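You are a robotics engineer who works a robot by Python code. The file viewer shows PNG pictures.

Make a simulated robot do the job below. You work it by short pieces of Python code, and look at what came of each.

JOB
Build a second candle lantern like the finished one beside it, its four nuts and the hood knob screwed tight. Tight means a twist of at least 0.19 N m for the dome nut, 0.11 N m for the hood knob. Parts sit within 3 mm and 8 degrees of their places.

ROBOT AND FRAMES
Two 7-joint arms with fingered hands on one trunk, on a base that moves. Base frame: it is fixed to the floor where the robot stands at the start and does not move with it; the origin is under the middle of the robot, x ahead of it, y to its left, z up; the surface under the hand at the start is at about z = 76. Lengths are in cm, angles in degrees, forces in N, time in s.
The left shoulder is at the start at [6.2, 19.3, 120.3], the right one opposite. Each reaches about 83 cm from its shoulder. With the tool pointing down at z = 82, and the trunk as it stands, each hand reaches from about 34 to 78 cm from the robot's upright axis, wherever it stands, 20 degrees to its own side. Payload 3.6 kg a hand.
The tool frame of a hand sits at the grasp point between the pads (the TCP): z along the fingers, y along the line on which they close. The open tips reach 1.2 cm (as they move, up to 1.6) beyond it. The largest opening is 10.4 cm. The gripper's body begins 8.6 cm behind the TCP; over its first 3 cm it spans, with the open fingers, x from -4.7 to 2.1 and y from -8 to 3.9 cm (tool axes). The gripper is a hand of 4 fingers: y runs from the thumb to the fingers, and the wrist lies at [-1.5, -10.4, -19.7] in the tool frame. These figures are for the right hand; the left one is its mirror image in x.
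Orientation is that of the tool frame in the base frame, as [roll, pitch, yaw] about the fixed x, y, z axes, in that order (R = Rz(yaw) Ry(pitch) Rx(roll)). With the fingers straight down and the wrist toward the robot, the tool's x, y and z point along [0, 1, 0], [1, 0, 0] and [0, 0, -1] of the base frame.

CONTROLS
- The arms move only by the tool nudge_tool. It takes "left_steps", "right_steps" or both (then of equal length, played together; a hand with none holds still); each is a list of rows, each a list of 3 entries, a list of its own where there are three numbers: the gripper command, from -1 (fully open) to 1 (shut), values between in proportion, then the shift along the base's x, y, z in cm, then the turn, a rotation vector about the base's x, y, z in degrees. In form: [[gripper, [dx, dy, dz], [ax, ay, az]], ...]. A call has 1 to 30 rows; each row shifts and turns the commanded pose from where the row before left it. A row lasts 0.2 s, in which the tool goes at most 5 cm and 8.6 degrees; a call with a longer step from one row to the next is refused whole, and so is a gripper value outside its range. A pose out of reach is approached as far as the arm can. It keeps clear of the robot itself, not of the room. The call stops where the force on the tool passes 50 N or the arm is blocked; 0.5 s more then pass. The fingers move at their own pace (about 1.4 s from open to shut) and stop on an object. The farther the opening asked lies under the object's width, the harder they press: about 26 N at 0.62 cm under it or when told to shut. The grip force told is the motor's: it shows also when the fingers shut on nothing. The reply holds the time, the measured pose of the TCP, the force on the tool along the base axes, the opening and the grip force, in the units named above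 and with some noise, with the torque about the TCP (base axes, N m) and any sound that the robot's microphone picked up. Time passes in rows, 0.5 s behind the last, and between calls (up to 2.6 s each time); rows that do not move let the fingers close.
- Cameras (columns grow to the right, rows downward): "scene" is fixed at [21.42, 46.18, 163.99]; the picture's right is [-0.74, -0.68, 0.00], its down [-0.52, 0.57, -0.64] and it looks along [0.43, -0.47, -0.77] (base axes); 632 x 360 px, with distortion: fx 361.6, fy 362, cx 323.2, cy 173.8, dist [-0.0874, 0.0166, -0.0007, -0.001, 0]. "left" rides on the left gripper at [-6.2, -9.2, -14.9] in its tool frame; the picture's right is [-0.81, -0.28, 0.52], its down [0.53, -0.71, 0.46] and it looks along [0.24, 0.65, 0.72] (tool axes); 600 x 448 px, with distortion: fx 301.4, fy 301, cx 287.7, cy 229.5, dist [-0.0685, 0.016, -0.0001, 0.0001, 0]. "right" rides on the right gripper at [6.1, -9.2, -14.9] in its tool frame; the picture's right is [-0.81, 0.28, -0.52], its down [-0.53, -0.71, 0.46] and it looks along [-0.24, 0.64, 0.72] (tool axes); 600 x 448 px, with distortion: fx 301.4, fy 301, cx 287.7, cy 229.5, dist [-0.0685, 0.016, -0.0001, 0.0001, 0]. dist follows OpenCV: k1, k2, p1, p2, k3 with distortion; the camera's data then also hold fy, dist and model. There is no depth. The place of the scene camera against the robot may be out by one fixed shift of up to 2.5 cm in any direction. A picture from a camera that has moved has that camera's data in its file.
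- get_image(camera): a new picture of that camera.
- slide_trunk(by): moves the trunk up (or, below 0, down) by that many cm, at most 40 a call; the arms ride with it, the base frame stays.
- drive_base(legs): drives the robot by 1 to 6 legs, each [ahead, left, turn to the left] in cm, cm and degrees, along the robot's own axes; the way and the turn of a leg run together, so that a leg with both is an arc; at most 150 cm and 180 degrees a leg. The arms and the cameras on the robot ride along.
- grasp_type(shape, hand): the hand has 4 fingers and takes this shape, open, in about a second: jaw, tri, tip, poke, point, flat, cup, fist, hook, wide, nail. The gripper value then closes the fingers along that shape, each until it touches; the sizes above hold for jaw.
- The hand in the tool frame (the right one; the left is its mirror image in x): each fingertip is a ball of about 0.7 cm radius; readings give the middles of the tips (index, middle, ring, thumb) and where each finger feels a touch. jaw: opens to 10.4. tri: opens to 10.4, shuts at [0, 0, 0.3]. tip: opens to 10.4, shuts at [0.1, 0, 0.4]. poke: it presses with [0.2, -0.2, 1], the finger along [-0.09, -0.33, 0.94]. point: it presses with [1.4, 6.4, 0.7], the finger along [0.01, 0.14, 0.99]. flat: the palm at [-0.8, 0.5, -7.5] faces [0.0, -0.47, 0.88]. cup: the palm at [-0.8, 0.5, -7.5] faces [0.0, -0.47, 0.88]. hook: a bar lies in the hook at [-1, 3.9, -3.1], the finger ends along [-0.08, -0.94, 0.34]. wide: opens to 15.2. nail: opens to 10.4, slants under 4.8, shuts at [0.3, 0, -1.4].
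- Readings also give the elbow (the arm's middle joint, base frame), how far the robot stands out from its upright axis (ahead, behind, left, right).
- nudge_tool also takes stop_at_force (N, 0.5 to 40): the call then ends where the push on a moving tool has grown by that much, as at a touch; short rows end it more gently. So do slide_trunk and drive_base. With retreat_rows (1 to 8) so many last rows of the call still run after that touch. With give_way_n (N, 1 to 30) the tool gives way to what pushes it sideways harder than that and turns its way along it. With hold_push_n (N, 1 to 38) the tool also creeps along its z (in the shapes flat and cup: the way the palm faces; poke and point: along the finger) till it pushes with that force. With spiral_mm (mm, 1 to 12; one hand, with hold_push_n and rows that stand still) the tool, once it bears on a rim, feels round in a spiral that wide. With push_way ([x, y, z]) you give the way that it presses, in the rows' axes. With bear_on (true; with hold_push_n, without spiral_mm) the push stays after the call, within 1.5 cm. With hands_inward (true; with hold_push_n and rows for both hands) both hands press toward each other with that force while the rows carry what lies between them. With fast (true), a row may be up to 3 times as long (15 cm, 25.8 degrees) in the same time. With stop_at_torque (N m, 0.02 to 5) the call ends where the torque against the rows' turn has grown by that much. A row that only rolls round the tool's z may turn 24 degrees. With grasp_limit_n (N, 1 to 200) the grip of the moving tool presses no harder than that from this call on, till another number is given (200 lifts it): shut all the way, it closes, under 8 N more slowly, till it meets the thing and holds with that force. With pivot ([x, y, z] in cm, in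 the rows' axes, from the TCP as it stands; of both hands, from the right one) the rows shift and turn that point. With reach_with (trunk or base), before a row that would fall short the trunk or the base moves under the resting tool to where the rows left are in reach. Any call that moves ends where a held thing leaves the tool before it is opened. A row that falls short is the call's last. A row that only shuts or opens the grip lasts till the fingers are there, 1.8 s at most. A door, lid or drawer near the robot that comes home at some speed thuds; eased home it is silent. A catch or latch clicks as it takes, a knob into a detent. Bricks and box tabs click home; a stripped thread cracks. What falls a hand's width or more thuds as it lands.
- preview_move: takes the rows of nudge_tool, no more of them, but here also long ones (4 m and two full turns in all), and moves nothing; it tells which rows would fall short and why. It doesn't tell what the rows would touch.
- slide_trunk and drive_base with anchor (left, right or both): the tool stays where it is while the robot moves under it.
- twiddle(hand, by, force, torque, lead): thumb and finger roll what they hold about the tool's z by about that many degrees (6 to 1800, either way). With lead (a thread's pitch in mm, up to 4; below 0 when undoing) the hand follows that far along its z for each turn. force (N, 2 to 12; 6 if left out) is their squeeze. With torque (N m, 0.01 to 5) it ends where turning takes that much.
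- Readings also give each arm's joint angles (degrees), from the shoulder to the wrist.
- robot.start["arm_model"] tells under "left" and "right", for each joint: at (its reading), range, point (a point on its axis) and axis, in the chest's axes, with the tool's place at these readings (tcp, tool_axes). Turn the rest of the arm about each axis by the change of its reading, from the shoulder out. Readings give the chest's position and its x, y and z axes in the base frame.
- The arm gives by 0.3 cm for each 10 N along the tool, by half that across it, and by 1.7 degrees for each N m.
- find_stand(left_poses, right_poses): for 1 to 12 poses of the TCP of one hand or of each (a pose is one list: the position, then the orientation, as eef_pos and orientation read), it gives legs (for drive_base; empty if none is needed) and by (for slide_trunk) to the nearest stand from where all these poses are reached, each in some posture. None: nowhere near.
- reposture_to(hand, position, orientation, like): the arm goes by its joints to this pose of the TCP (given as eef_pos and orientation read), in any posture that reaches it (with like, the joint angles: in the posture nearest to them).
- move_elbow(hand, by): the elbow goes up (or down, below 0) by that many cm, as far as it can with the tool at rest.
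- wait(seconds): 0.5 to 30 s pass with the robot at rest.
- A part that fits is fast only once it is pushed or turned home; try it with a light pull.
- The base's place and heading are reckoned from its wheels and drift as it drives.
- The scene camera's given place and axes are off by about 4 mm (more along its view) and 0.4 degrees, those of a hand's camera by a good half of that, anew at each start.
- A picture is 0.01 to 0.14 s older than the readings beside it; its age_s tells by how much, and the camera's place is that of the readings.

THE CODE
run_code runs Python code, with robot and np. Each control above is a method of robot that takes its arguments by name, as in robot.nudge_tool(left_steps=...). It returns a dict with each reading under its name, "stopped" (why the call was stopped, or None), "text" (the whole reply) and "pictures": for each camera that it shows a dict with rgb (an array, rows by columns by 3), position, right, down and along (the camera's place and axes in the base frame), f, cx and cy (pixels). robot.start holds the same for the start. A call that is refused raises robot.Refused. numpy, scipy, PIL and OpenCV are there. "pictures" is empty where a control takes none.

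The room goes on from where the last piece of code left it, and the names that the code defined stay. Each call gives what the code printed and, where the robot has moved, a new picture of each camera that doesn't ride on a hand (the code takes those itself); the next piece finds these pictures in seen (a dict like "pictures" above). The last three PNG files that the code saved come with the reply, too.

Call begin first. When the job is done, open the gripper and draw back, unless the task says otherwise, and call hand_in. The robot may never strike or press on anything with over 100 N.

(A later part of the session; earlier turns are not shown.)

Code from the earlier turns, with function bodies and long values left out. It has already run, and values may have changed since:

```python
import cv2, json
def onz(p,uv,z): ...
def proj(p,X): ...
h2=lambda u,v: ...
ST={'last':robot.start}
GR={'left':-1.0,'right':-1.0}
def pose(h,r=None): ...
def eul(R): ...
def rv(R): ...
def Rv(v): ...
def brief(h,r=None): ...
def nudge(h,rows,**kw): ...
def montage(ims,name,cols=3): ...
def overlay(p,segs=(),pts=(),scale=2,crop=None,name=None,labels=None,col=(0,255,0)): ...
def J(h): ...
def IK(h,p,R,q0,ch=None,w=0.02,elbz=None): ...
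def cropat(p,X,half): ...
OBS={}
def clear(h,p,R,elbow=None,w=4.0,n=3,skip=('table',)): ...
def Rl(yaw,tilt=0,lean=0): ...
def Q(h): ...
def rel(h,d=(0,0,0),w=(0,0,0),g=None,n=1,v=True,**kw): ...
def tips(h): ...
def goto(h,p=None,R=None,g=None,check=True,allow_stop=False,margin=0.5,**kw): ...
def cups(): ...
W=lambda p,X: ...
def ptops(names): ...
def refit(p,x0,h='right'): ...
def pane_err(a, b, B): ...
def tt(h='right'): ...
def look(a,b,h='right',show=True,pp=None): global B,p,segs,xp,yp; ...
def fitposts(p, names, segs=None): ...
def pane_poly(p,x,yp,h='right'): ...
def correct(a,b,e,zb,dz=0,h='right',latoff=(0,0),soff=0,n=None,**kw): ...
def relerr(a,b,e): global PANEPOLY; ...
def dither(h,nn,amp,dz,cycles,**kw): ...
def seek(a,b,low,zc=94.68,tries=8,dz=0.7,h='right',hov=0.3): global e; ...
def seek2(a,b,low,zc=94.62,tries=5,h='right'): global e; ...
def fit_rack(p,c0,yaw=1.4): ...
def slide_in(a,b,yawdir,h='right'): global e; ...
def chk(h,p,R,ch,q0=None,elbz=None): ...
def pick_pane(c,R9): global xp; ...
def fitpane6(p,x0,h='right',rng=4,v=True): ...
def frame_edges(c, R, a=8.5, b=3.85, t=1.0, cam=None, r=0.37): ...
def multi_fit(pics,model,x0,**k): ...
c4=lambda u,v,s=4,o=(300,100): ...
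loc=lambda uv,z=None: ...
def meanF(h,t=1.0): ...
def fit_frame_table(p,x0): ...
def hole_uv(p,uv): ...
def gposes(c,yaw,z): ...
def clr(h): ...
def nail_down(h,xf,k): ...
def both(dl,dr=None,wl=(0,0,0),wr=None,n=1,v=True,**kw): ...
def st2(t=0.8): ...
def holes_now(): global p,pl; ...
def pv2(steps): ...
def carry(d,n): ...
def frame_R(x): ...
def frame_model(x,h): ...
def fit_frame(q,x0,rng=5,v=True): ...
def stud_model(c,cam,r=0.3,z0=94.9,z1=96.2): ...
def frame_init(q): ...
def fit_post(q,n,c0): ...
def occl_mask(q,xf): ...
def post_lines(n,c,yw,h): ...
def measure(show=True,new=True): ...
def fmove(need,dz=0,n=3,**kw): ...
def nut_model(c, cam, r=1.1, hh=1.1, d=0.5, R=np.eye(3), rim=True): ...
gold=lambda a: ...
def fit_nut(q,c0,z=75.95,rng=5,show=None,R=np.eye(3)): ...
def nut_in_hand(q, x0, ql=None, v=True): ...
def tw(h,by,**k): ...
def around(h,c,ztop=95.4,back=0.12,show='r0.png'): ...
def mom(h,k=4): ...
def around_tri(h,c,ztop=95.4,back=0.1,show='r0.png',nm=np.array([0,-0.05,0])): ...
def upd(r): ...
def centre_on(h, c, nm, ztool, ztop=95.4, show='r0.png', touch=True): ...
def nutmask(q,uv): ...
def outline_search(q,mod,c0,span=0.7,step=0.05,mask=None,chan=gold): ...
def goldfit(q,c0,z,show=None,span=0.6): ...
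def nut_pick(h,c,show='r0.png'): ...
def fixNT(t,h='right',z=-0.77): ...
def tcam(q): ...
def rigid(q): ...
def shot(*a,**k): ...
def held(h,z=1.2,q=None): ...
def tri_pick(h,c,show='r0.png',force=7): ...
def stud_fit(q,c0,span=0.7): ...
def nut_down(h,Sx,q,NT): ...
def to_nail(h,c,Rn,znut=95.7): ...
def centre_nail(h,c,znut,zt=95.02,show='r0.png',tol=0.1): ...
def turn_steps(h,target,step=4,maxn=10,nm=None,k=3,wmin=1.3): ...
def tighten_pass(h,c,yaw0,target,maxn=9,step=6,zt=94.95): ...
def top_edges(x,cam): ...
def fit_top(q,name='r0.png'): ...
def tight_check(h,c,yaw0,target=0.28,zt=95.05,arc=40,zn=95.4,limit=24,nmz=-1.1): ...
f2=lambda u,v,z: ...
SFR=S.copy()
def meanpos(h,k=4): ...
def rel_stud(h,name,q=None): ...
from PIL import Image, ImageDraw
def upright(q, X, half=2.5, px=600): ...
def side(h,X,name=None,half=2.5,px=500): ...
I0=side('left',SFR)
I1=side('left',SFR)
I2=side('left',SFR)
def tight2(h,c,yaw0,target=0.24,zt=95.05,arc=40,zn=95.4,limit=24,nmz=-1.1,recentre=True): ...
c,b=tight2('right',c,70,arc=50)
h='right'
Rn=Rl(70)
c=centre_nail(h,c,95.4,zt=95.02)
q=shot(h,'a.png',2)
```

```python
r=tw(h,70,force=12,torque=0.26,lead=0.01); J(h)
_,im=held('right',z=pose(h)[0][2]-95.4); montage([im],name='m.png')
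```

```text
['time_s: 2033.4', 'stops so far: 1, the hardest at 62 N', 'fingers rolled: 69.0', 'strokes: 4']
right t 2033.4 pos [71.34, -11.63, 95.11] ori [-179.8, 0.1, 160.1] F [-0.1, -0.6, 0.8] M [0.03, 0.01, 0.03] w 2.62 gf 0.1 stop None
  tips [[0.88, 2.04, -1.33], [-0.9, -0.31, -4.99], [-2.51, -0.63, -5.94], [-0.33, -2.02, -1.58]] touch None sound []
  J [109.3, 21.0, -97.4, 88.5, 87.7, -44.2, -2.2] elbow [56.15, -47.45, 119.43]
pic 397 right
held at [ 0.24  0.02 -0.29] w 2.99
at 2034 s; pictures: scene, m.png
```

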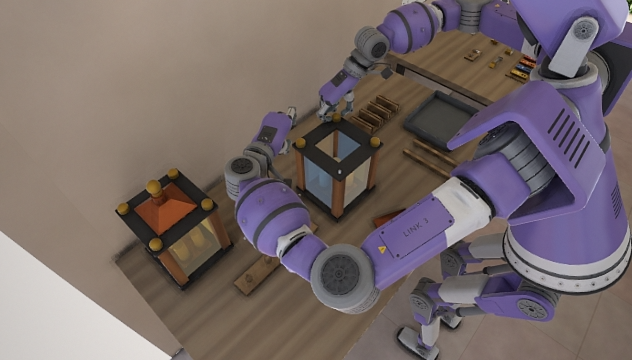

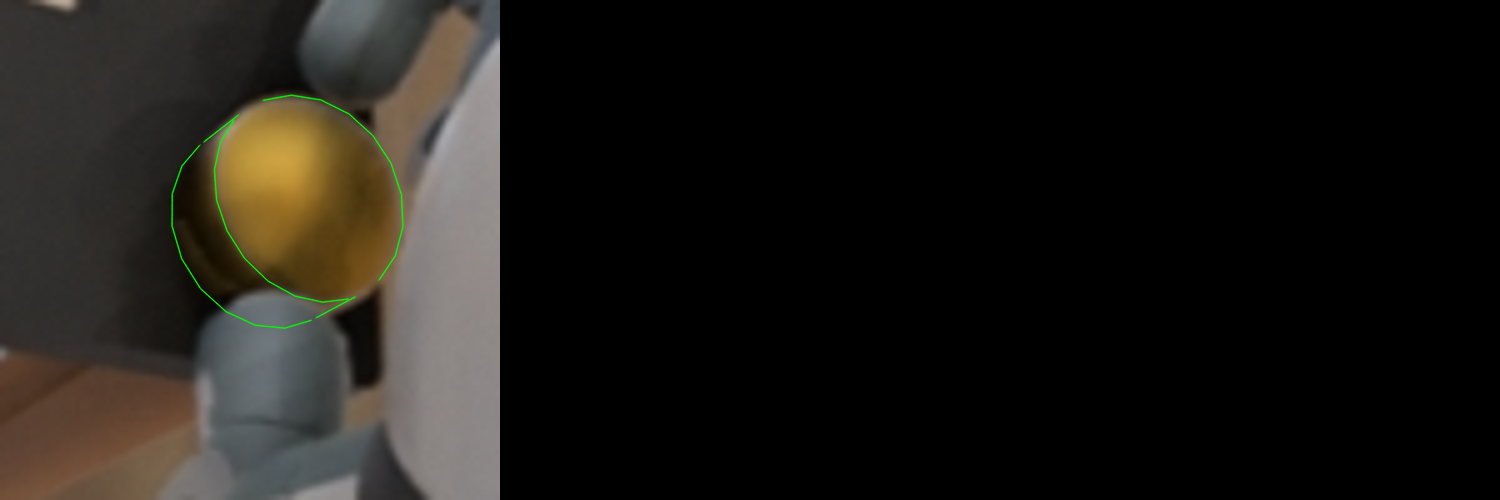

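```python
c,b=tight2('right',c,70,arc=30,target=0.235,zt=95.12); print(c,b); J('right')
```

```text
pic 398 right
nut in tool [0.18 0.16 0.11] z 95.51
pic 399 right
nut in tool [ 0.22  0.03 -0.2 ] z 95.2
right t 2038.1 pos [71.58, -11.68, 95.24] ori [-179.8, 0.1, 160.1] F [-0.3, 0.1, 0.4] M [-0.01, -0.02, 0.05] w 3.35 gf 0.1 stop None
free Mz -0.043 grip F [-0.52 -0.21  2.89] Mz 0.039 z 95.34
turned 10 F [ 1.35 -0.1   0.79] Mz 0.060 (first 0.06) w 1.76 z 95.26 
turned 20 F [ 4.03 -4.57  3.41] Mz 0.164 (first 0.00) w 1.64 z 95.48 
turned 30 F [ 2.16 -3.14  2.35] Mz 0.158 (first 0.18) w 1.6 z 95.51 
turned 40 F [ 1.28 -2.86  2.14] Mz 0.262 (first 0.28) w 1.55 z 95.51 
[ 71.25 -11.58  95.4 ] 0.2623960323054471
  J [110.6, 19.2, -99.2, 100.2, 52.5, -59.9, 63.5] elbow [56.42, -46.42, 120.03]
at 2055 s; pictures: scene, r0.png
```

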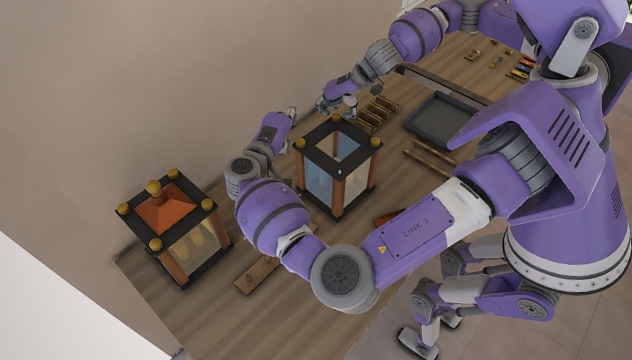

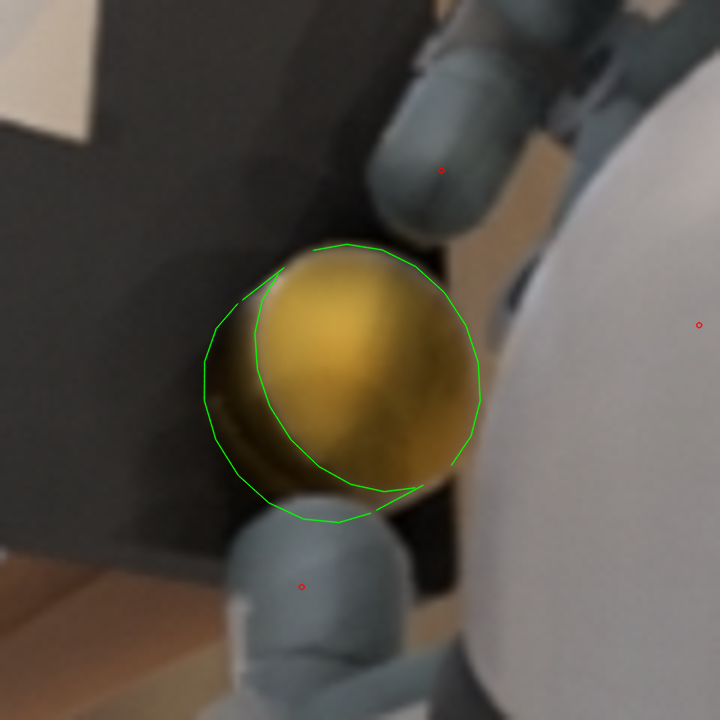

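```python
rel('right',(0,0,5),n=3,v=False)
OBS['nutFR']=(np.array([70,-12.9,95]),np.array([72.6,-10.3,97.2]))
goto('left',(62,12,104),Rl(-62,25),step=3)
goto('left',(52,20,104),Rl(-60),step=3)
goto('right',(74,-26,101),Rl(10),step=3)
goto('right',(78,-28,87),Rl(-10),step=3)
pB=shot('right','a.png',2)
N2=np.array([80,-25.2,77.2])
im=overlay(pB,[],scale=8,crop=cropat(pB,N2,45),name='m.png')
```

```text
left t 2058.0 pos [62.02, 12.02, 103.95] ori [154.8, 0.0, 28.1] F [-0.1, 0.9, -0.9] M [0.02, 0.05, 0.03] w 3.36 gf 0.1 stop None
left t 2060.0 pos [51.92, 20.14, 104.2] ori [-179.5, 0.2, 30.0] F [-0.3, 0.8, 0.9] M [-0.02, 0.0, 0.02] w 3.36 gf 0.1 stop None
right t 2061.9 pos [73.88, -26.08, 101.13] ori [-179.7, -0.1, 99.9] F [-0.2, -0.2, 0.3] M [0.0, -0.01, 0.0] w 3.37 gf 0.1 stop None
right t 2063.8 pos [78.14, -28.06, 86.92] ori [179.9, 0.3, 79.7] F [0.7, -0.3, -0.7] M [-0.01, 0.0, 0.0] w 3.37 gf 0.0 stop None
pic 400 right
at 2064 s; pictures: scene, a.png, m.png
```

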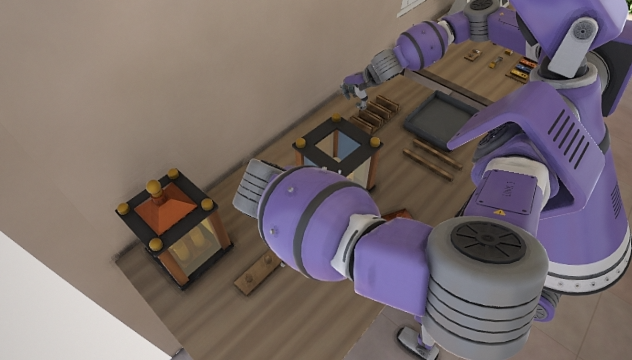

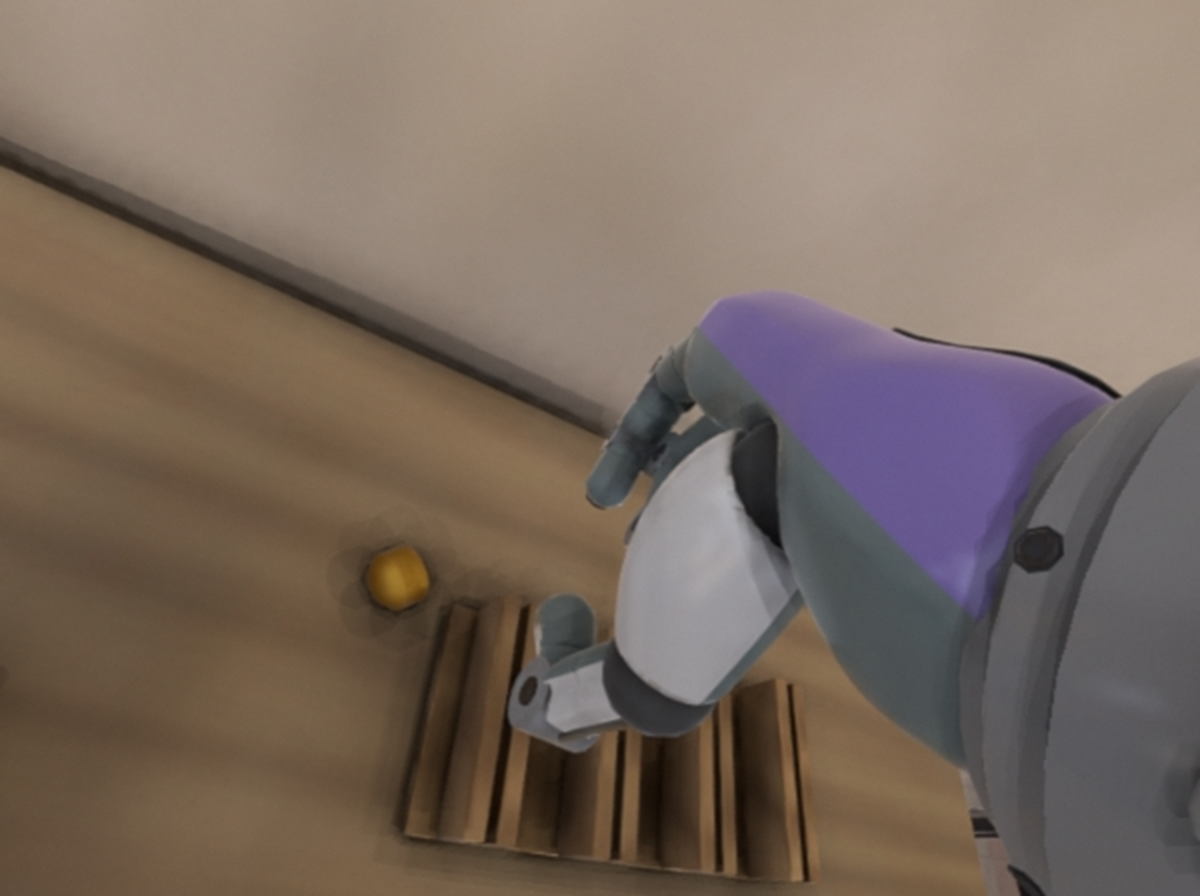

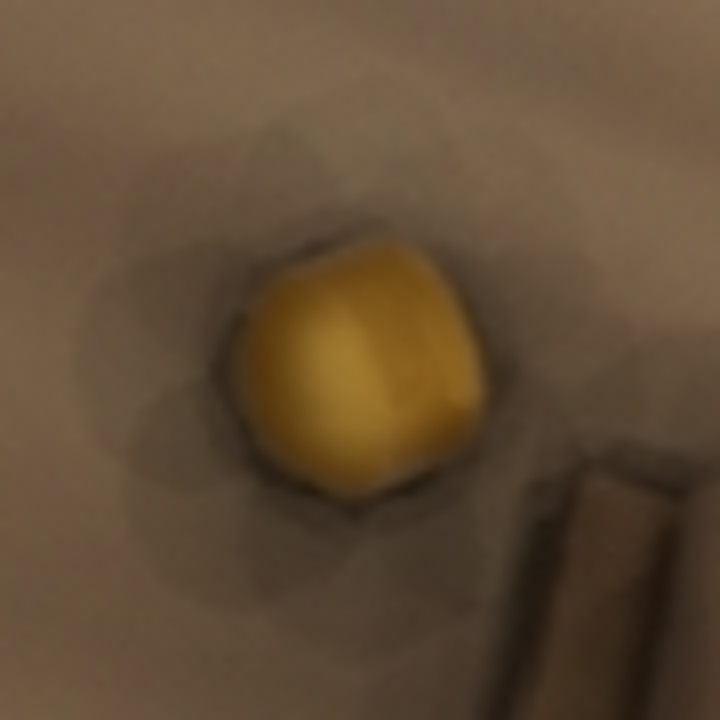

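```python
def topview(q,X,half=4,px=640):
    g=np.linspace(-half,half,px); A,B=np.meshgrid(g,g)
    P=np.array(X,float)+np.c_[-B.ravel(),-A.ravel(),0*A.ravel()]   # up = +x, left = +y
    uv=proj(q,P).astype(np.float32)
    im=cv2.remap(np.ascontiguousarray(q['rgb']),uv[:,0].reshape(px,px),uv[:,1].reshape(px,px),cv2.INTER_CUBIC)
    I=Image.fromarray(np.clip((im/255.)**0.75*255,0,255).astype(np.uint8)); D=ImageDraw.Draw(I); s=px/half/2
    for k in range(-int(half),int(half)+1):
        D.line([(px/2+k*s,0),(px/2+k*s,12)],fill=(0,255,0)); D.line([(0,px/2+k*s),(12,px/2+k*s)],fill=(0,255,0))
    return np.array(I)
def nutpts(c,a):
    a=np.array(a,float); a/=np.linalg.norm(a); e1=np.cross(a,[0,0,1.]) if abs(a[2])<0.9 else np.cross(a,[1.,0,0]); e1/=np.linalg.norm(e1); e2=np.cross(a,e1)
    th=np.linspace(0,2*np.pi,48); P=[]
    for s_,r in [(0,1.24),(1.05,1.24),(1.25,1.05),(1.45,0.78),(1.6,0.45),(1.67,0.05)]:
        P.append(np.array(c)+a*s_+r*(np.cos(th)[:,None]*e1+np.sin(th)[:,None]*e2))
    return P
def goldmask(q):
    a=q['rgb'].astype(float); return (a[...,0]-a[...,2])/(a.sum(2)+20)
def fit_side(qs,x0,show=True):
    from scipy.optimize import minimize
    Ms=[]
    for q in qs:
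        c=proj(q,[np.r_[x0[:2],77.2]])[0]; u0,v0=int(c[0])-45,int(c[1])-45
        G=cv2.resize(goldmask(q)[v0:v0+90,u0:u0+90],None,fx=6,fy=6,interpolation=cv2.INTER_CUBIC)
        Ms.append((u0,v0,G))
    def cost(x):
        s=0
        for q,(u0,v0,G) in zip(qs,Ms):
            a=[np.cos(np.radians(x[2])),np.sin(np.radians(x[2])),0]
            uv=proj(q,np.vstack(nutpts(np.r_[x[:2],77.19],a))); uv=(uv-[u0,v0]+0.5)*6-0.5
            M=np.zeros(G.shape,np.uint8); cv2.fillConvexPoly(M,cv2.convexHull((uv*16).astype(np.int32)),255,cv2.LINE_AA,4)
            s-=((G-0.31)*M/255.).sum()
        return s
    best=min((minimize(cost,np.array(x0)+[0,0,d],method='Nelder-Mead',options=dict(initial_simplex=np.array(x0)+[0,0,d]+np.vstack([np.zeros(3),np.diag([.3,.3,15])]))) for d in (-25,0,25)),key=lambda r:r.fun)
    return best.x
G=goldmask(pB); c=proj(pB,[N2])[0].astype(int); print(G[c[1],c[0]],G[c[1],c[0]-30],G[c[1]+19,c[0]])
x=fit_side([pB],[80.3,-25.6,130]); print(x)
a=[np.cos(np.radians(x[2])),np.sin(np.radians(x[2])),0]
im=overlay(pB,nutpts(np.r_[x[:2],77.19],a)[:2]+nutpts(np.r_[x[:2],77.19],a)[-2:],scale=7,crop=cropat(pB,N2,45))
montage([im,topview(pB,N2)],name='m.png')
print('rack corner',onz(pB,h2(455,602),76.6),onz(pB,h2(405,833),76.6),onz(pB,h2(510,597),78.5))
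```

```text
0.3373134328358209 0.15413533834586465 0.15862068965517243
[ 80.42 -25.55 134.36]
rack corner [ 80.04 -28.01  76.6 ] [ 70.9  -28.26  76.6 ] [ 80.3 -29.8  78.5]
at 2064 s; pictures: m.png
```

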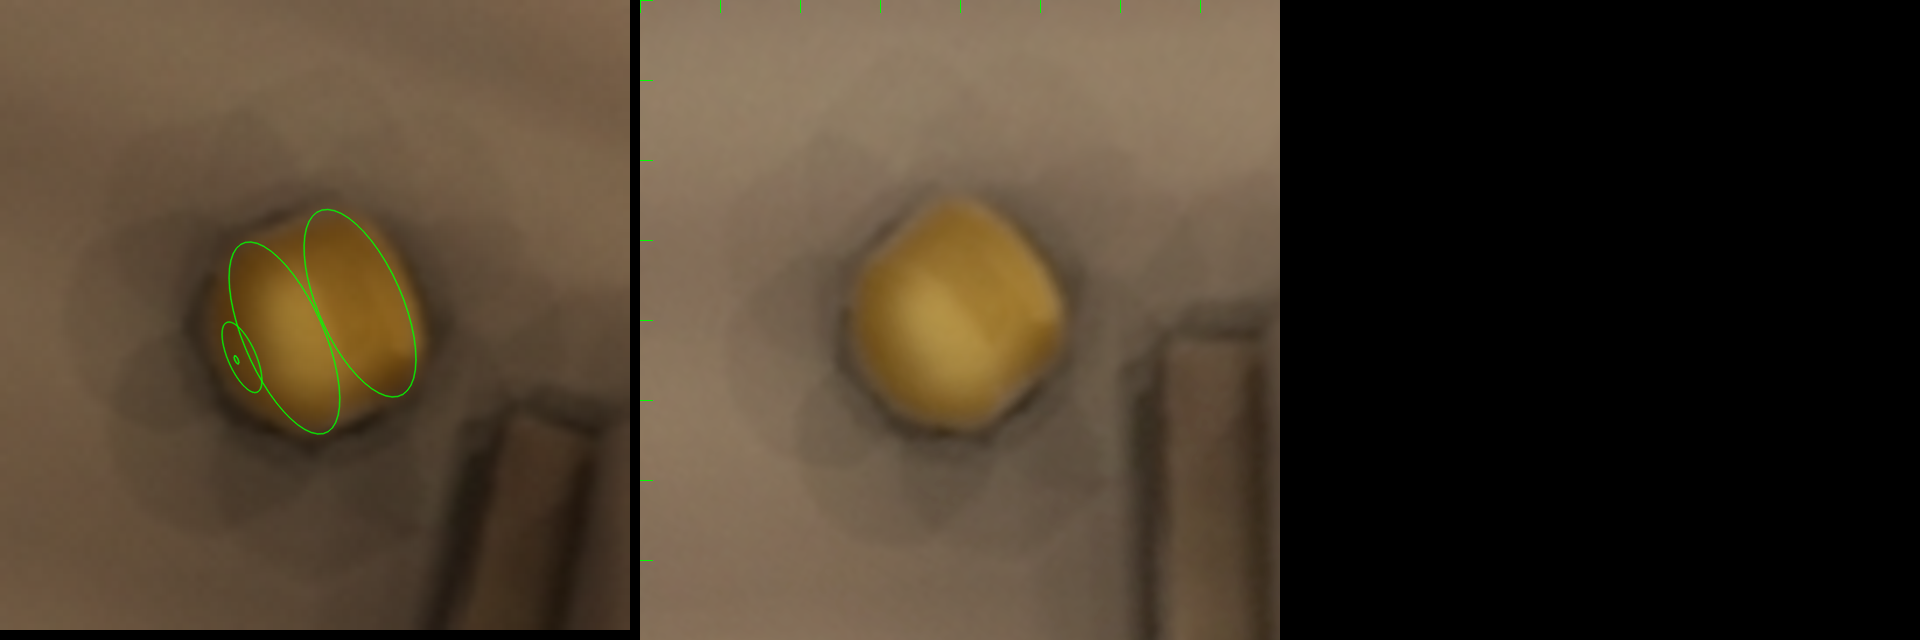

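```python
def nutpts(c,a):
    a=np.array(a,float); a/=np.linalg.norm(a); e1=np.cross(a,[0,0,1.]) if abs(a[2])<0.9 else np.cross(a,[1.,0,0]); e1/=np.linalg.norm(e1); e2=np.cross(a,e1)
    th=np.linspace(0,2*np.pi,48); P=[]
    for s_,r in [(0,1.24),(1.15,1.24),(1.4,1.07),(1.65,0.8),(1.82,0.47),(1.9,0.05)]:
        P.append(np.array(c)+a*s_+r*(np.cos(th)[:,None]*e1+np.sin(th)[:,None]*e2))
    return P
upd(robot.grasp_type(shape='tip',hand='right')); GR['right']=-1
rel('right',g=-0.1,n=1); tips('right')
TH=np.array(ST['last']['right_fingertips'][3]); R=Rl(-25)
x=fit_side([pB],x); print(x)
a=np.array([np.cos(np.radians(x[2])),np.sin(np.radians(x[2])),0]); F0=np.r_[x[:2],77.19]
ps=F0+a*3.3-R@TH; print(ps, clear('right',ps,R,w=5.6))
goto('right',ps+[0,0,4],R,step=2)
pC=shot('right','a.png',2); x2=fit_side([pC],x); print(x2, fit_side([pB,pC],x))
a2=np.array([np.cos(np.radians(x2[2])),np.sin(np.radians(x2[2])),0])
im=overlay(pC,nutpts(np.r_[x2[:2],77.19],a2)[:2]+nutpts(np.r_[x2[:2],77.19],a2)[-2:],scale=7,crop=cropat(pC,N2,45),name='m.png')
```

```text
right t 2066.6 pos [78.14, -28.07, 86.94] ori [179.9, 0.3, 79.7] F [0.2, 0.2, -0.7] M [0.01, -0.03, 0.01] w 5.81 gf 0.1 stop None
  tips [[0.06, 3.53, 0.48], [-0.92, -0.44, -4.84], [-2.45, -0.66, -5.52], [0.05, -3.69, 0.25]] touch None sound []
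[ 80.47 -25.69 130.49]
[ 81.65 -24.78  77.44] [('cam-lantern', 0.7), ('cam-nutFR', 2.0), ('strut-lantern', 2.2)]
right t 2068.2 pos [81.38, -24.7, 81.47] ori [179.7, -0.2, 65.3] F [0.4, 0.1, -0.9] M [0.03, -0.01, 0.01] w 5.79 gf 0.0 stop None
pic 401 right
[ 79.66 -25.15  22.81] [ 81.01 -24.54 210.94]
at 2069 s; pictures: scene, a.png, m.png
```

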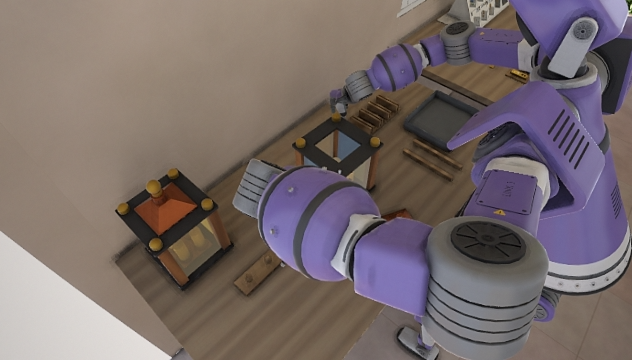

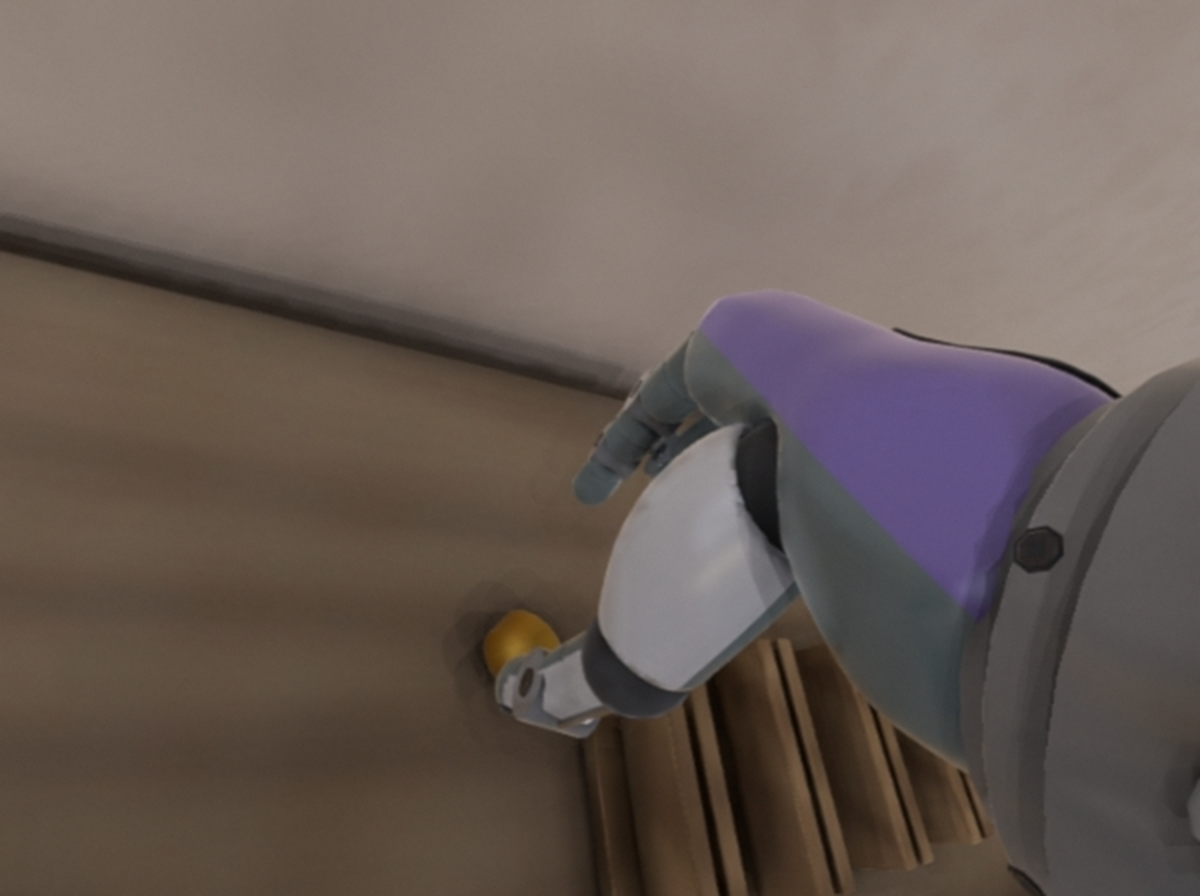

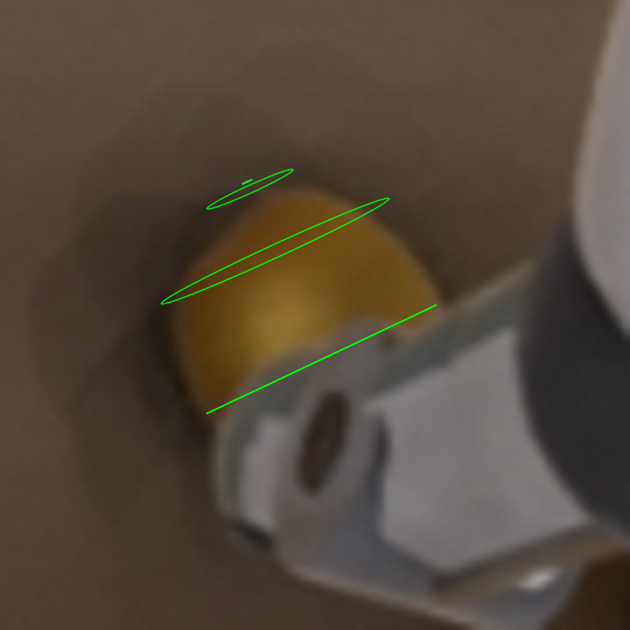

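```python
im0=overlay(pC,nutpts(F0,a)[:2]+nutpts(F0,a)[-2:],scale=6,crop=cropat(pC,N2,45))
R=Rl(-36); ps=F0+a*3.4-R@TH; print(ps, clear('right',ps,R,w=5.6))
goto('right',ps+[0,0,3],R,step=1.5)
goto('right',ps,R,step=0.5,stop_at_force=3.5)
pD=shot('right','a.png',2); tips('right')
im=overlay(pD,nutpts(F0,a)[:2]+nutpts(F0,a)[-2:],pts=[W(pD,t) for t in pD['tips']],scale=6,crop=cropat(pD,N2,45))
montage([im0,im],name='m.png'); print('thumb',W(pD,TH))
```

```text
[ 81.22 -25.31  77.44] [('knuck-panes', 1.6), ('palm-panes', 1.7), ('cam-lantern', 2.2)]
right t 2070.0 pos [81.27, -25.38, 80.16] ori [-179.7, -0.2, 53.7] F [0.6, 0.4, 0.1] M [-0.02, -0.01, 0.0] w 5.79 gf 0.1 stop None
right t 2072.1 pos [81.44, -25.24, 77.67] ori [179.9, 0.1, 54.3] F [-0.9, -0.2, -0.1] M [0.01, 0.03, -0.02] w 5.79 gf 0.1 stop None
pic 402 right
  tips [[0.06, 3.53, 0.48], [-0.92, -0.44, -4.84], [-2.45, -0.66, -5.52], [0.05, -3.69, 0.25]] touch None sound []
thumb [ 78.49 -23.09  77.44]
at 2073 s; pictures: scene, a.png, m.png
```

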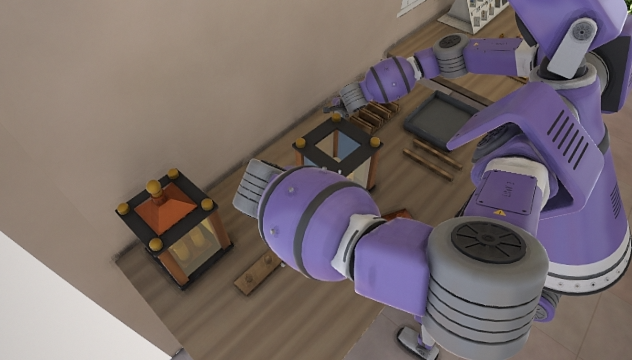

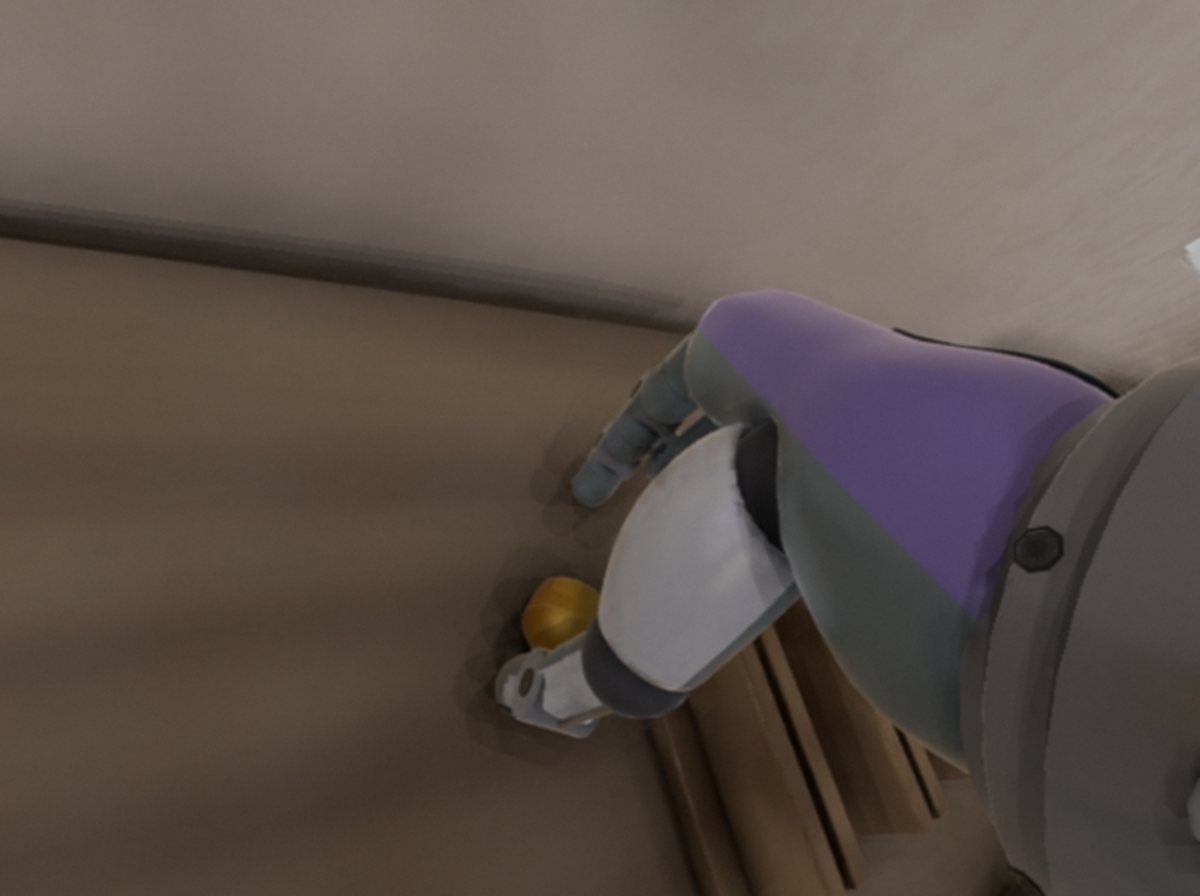

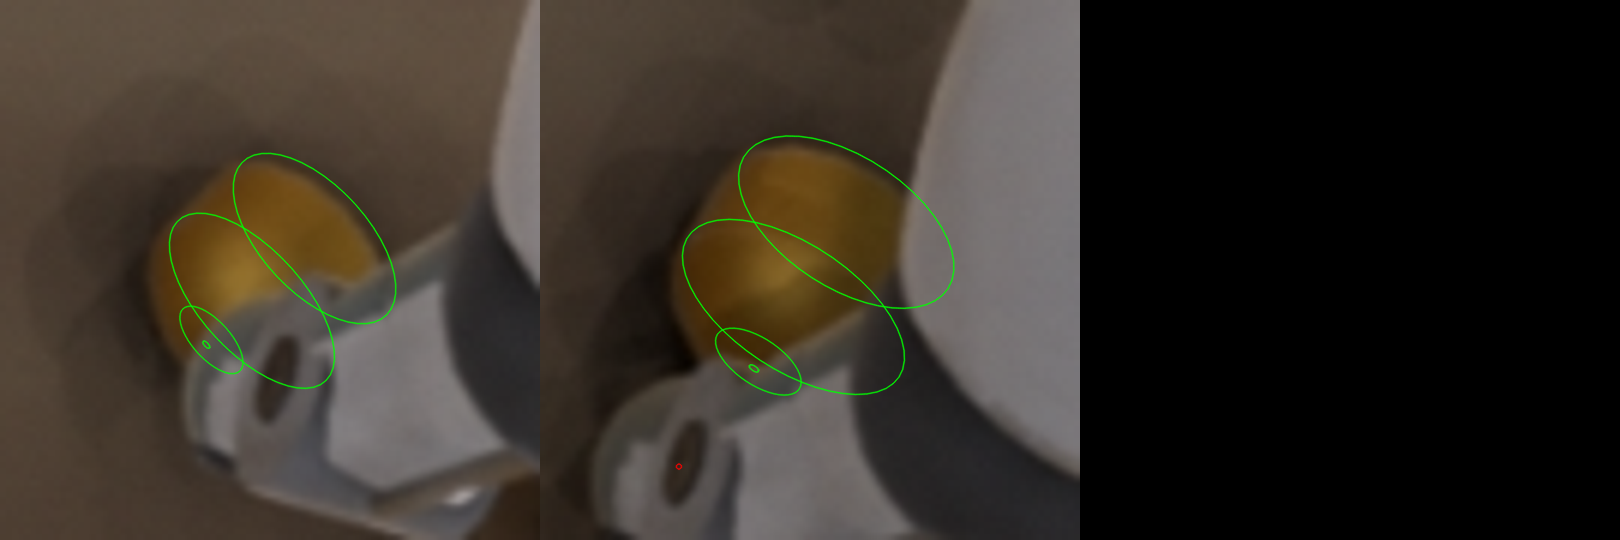

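```python
piv=F0+0.15*a; piv[2]=76
def thumb_now():
    p,Rr=pose('right'); return p+Rr@TH
P=[piv-a*s+[0,0,z] for s,z in [(-2.95,1.15)]]
rel('right',P[0]-thumb_now(),n=3,stop_at_force=3.5); print(thumb_now())
path=np.array([(-2.95,1.15),(-2.65,1.17),(-2.4,1.35),(-2.2,1.53),(-2.0,1.7),(-1.8,1.85),(-1.6,2.0),(-1.4,2.12),(-1.2,2.22),(-1.0,2.3),(-0.8,2.37),(-0.6,2.42),(-0.4,2.46)])
rows=[]
for d in np.diff(path,axis=0):
    v=-a*d[0]+[0,0,d[1]]; rows+= [[GR['right'],(v/2).tolist(),[0,0,0]]]*2
r=nudge('right',rows,stop_at_force=4); brief('right'); tips('right')
pE=shot('right','a.png',2)
```

```text
right t 2073.6 pos [81.38, -25.72, 77.5] ori [179.9, 0.1, 54.3] F [-0.6, 0.4, -0.3] M [-0.01, 0.02, 0.01] w 5.79 gf 0.0 stop None
[ 78.41 -23.53  77.24]
right t 2078.6 pos [82.78, -27.52, 78.63] ori [179.9, 0.1, 54.3] F [-0.3, 0.3, 0.6] M [0.01, 0.01, 0.02] w 5.84 gf 0.0 stop None
  tips [[0.06, 3.53, 0.48], [-0.92, -0.44, -4.84], [-2.45, -0.66, -5.52], [0.05, -3.69, 0.25]] touch None sound []
pic 403 right
at 2079 s; pictures: scene, a.png
```

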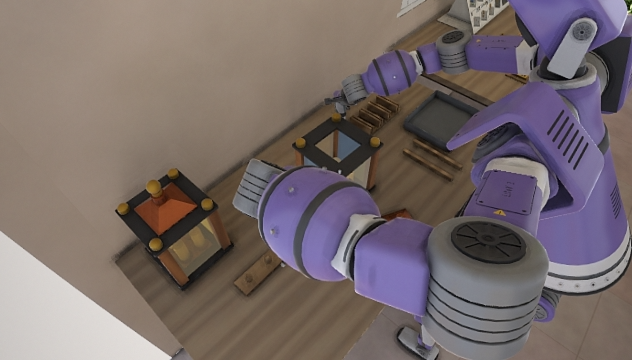

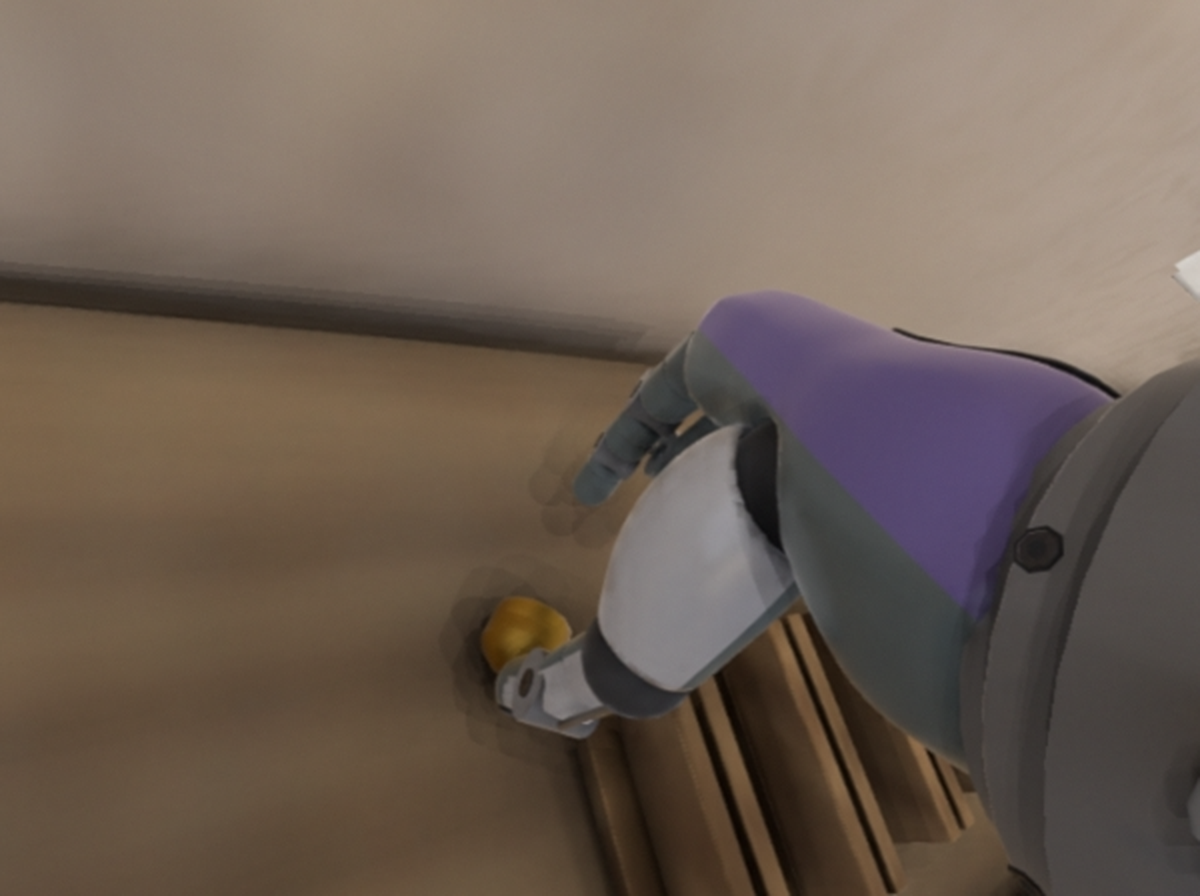

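```python
imE=overlay(pE,[],scale=6,crop=cropat(pE,piv-a*0.5+[0,0,1.2],45))
rel('right',a*1.2+[0,0,0.8],n=3,stop_at_force=4)
goto('right',(81,-30,84),Rl(-25),step=1.5)
pF=shot('right','a.png',2)
montage([imE,overlay(pF,[],scale=6,crop=cropat(pF,piv-a*0.5+[0,0,1.2],45))],name='m.png')
```

```text
right t 2080.4 pos [82.15, -26.78, 79.66] ori [179.9, 0.1, 54.3] F [0.6, -0.3, 0.8] M [-0.01, 0.02, 0.03] w 5.84 gf 0.2 stop None
right t 2082.1 pos [80.99, -30.06, 84.07] ori [179.9, 0.0, 64.8] F [0.6, 0.9, 0.0] M [0.01, 0.0, 0.0] w 5.84 gf 0.1 stop None
pic 404 right
at 2083 s; pictures: scene, a.png, m.png
```

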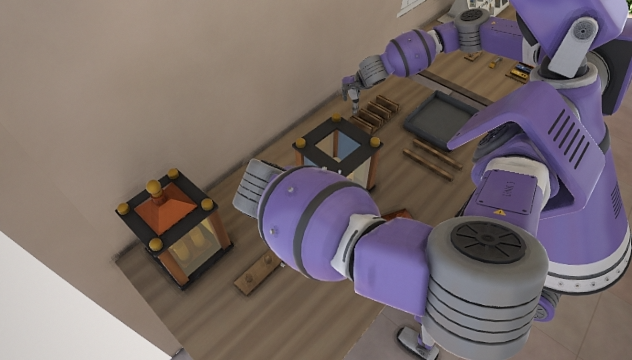

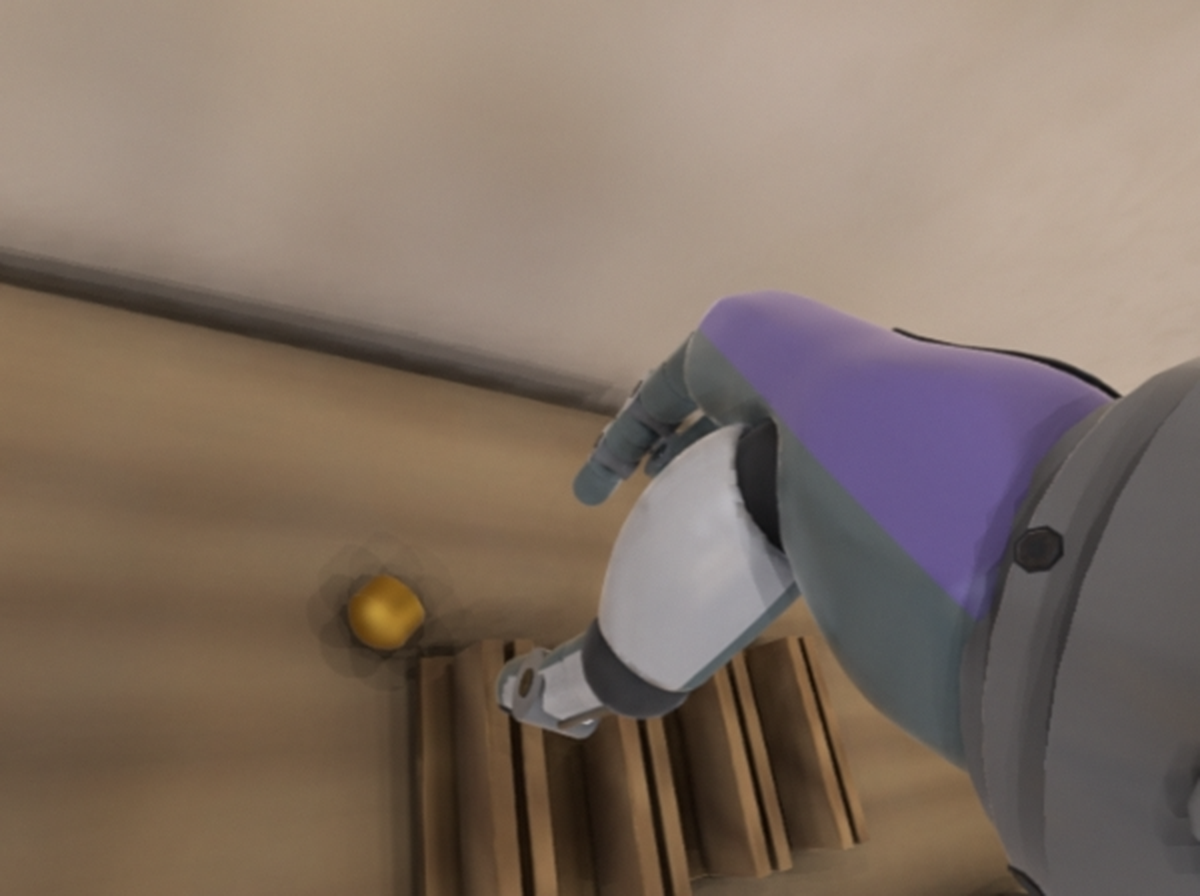

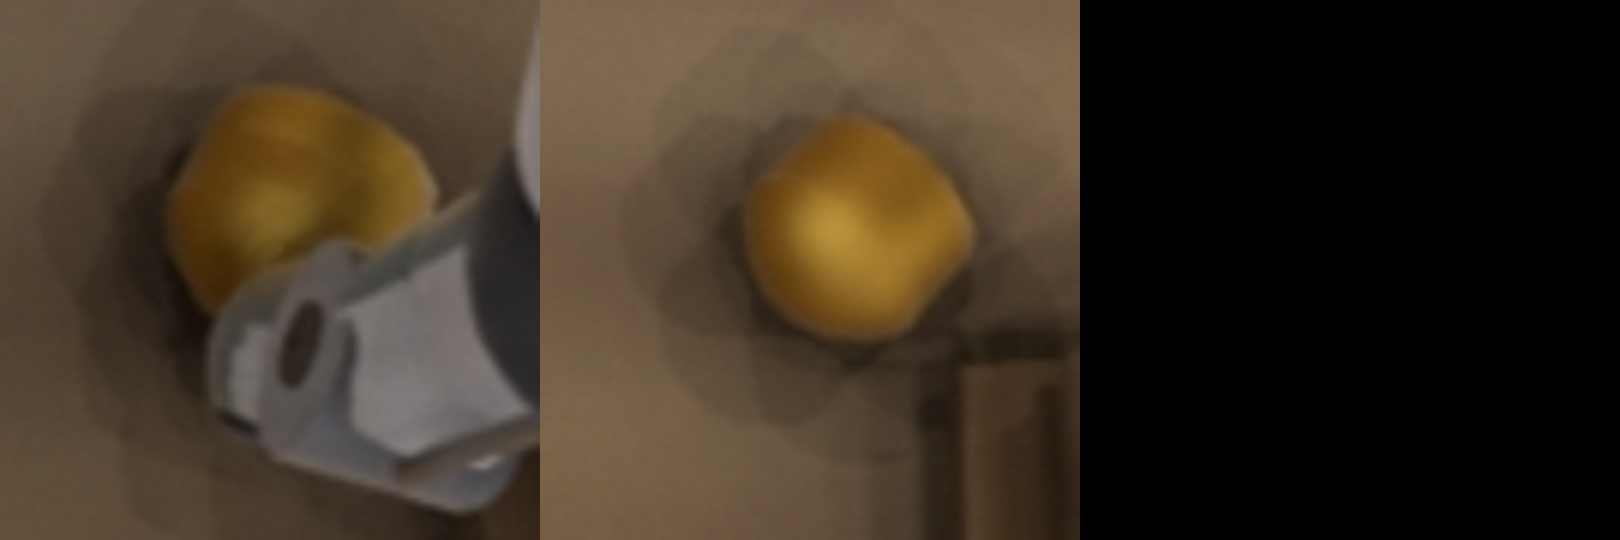

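```python
x=fit_side([pF],[81.6,-26.6,135]); print(x)
a=np.array([np.cos(np.radians(x[2])),np.sin(np.radians(x[2])),0]); F0=np.r_[x[:2],77.19]
montage([overlay(pF,nutpts(F0,a)[:2]+nutpts(F0,a)[-2:],scale=7,crop=cropat(pF,F0,45)),topview(pF,F0)],name='m.png')
print('rack corner',onz(pF,h2(420,657),76.6))
OBS['panes']=(np.array([70.8,-48.5,76]),np.array([80.3,-29.3,78.6])); OBS['panesb']=(np.array([70.8,-48.5,76]),np.array([80.2,-28.0,76.7]))
p0,R0=pose('right')
yaw=x[2]-90
for lean in (45,35,25,0,-25,-35,-45):
    R=Rv(np.cross([0,0,1],a)*lean)@Rl(yaw)   # positive: wrist moves toward the dome side
    p=F0+a*0.65-R@[0,0,0.35]
    q_,e1,e2,el=IK('right',p,R,Q('right'),w=0.005)
    t=robot.preview_move(right_steps=[[0.3,(p-p0).tolist(),rv(R@R0.T).tolist()]])['text'].split('\n')[0]
    print(lean,np.round(R[:,2],2),np.round(q_),round(e1,1),clear('right',p,R,elbow=el),t[:120])
```

```text
[ 81.79 -26.89 136.02]
rack corner [ 79.83 -27.91  76.6 ]
45 [ 0.51 -0.49 -0.71] [ 101.   12. -132.   77.    9.  -53.   66.] 0.0 [('thumb-panes', 0.4), ('thumb-panesb', 0.9), ('knuck-table', 3.3)] every row is in reach
35 [ 0.41 -0.4  -0.82] [ 102.   16. -128.   77.   15.  -43.   63.] 0.0 [('thumb-panes', 0.3), ('thumb-panesb', 1.1), ('knuck-table', 4.1)] every row is in reach
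25 [ 0.3  -0.29 -0.91] [ 104.   18. -127.   75.   25.  -31.   59.] 0.0 [('thumb-panes', 0.1), ('thumb-panesb', 1.3), ('knuck-table', 4.7)] every row is in reach
0 [ 0.  0. -1.] [ 84.  24. -84.  59.  79. -35. -15.] 0.0 [('thumb-panes', -0.2), ('thumb-panesb', 1.5), ('palm-panes', 4.5)] every row is in reach
-25 [-0.3   0.29 -0.91] [ 83.   6. -47.  11.  94. -60. -56.] 0.6 [('thumb-panes', -0.6), ('thumb-panesb', 1.3), ('knuck-table', 3.6)] right hand would fall short: row 1 (row 1: the arm is stretched; short by 0.4 cm and 4.0 degrees; the last pose is in re
-35 [-0.41  0.4  -0.82] [ 82.   7. -45.  11.  98. -63. -54.] 1.8 [('thumb-panes', -0.8), ('thumb-panesb', 1.1), ('knuck-table', 2.6)] right hand would fall short: row 1 (row 1: the arm is stretched; short by 1.1 cm and 12.0 degrees; the last pose is in r
-45 [-0.51  0.49 -0.71] [ 81.   8. -43.  11. 101. -66. -52.] 3.0 [('thumb-panes', -1.0), ('thumb-panesb', 0.9), ('knuck-table', 1.6)] right hand would fall short: row 1 (row 1: the arm is stretched; short by 1.7 cm and 19.0 degrees; the last pose is in r
at 2083 s; pictures: scene, m.png
```

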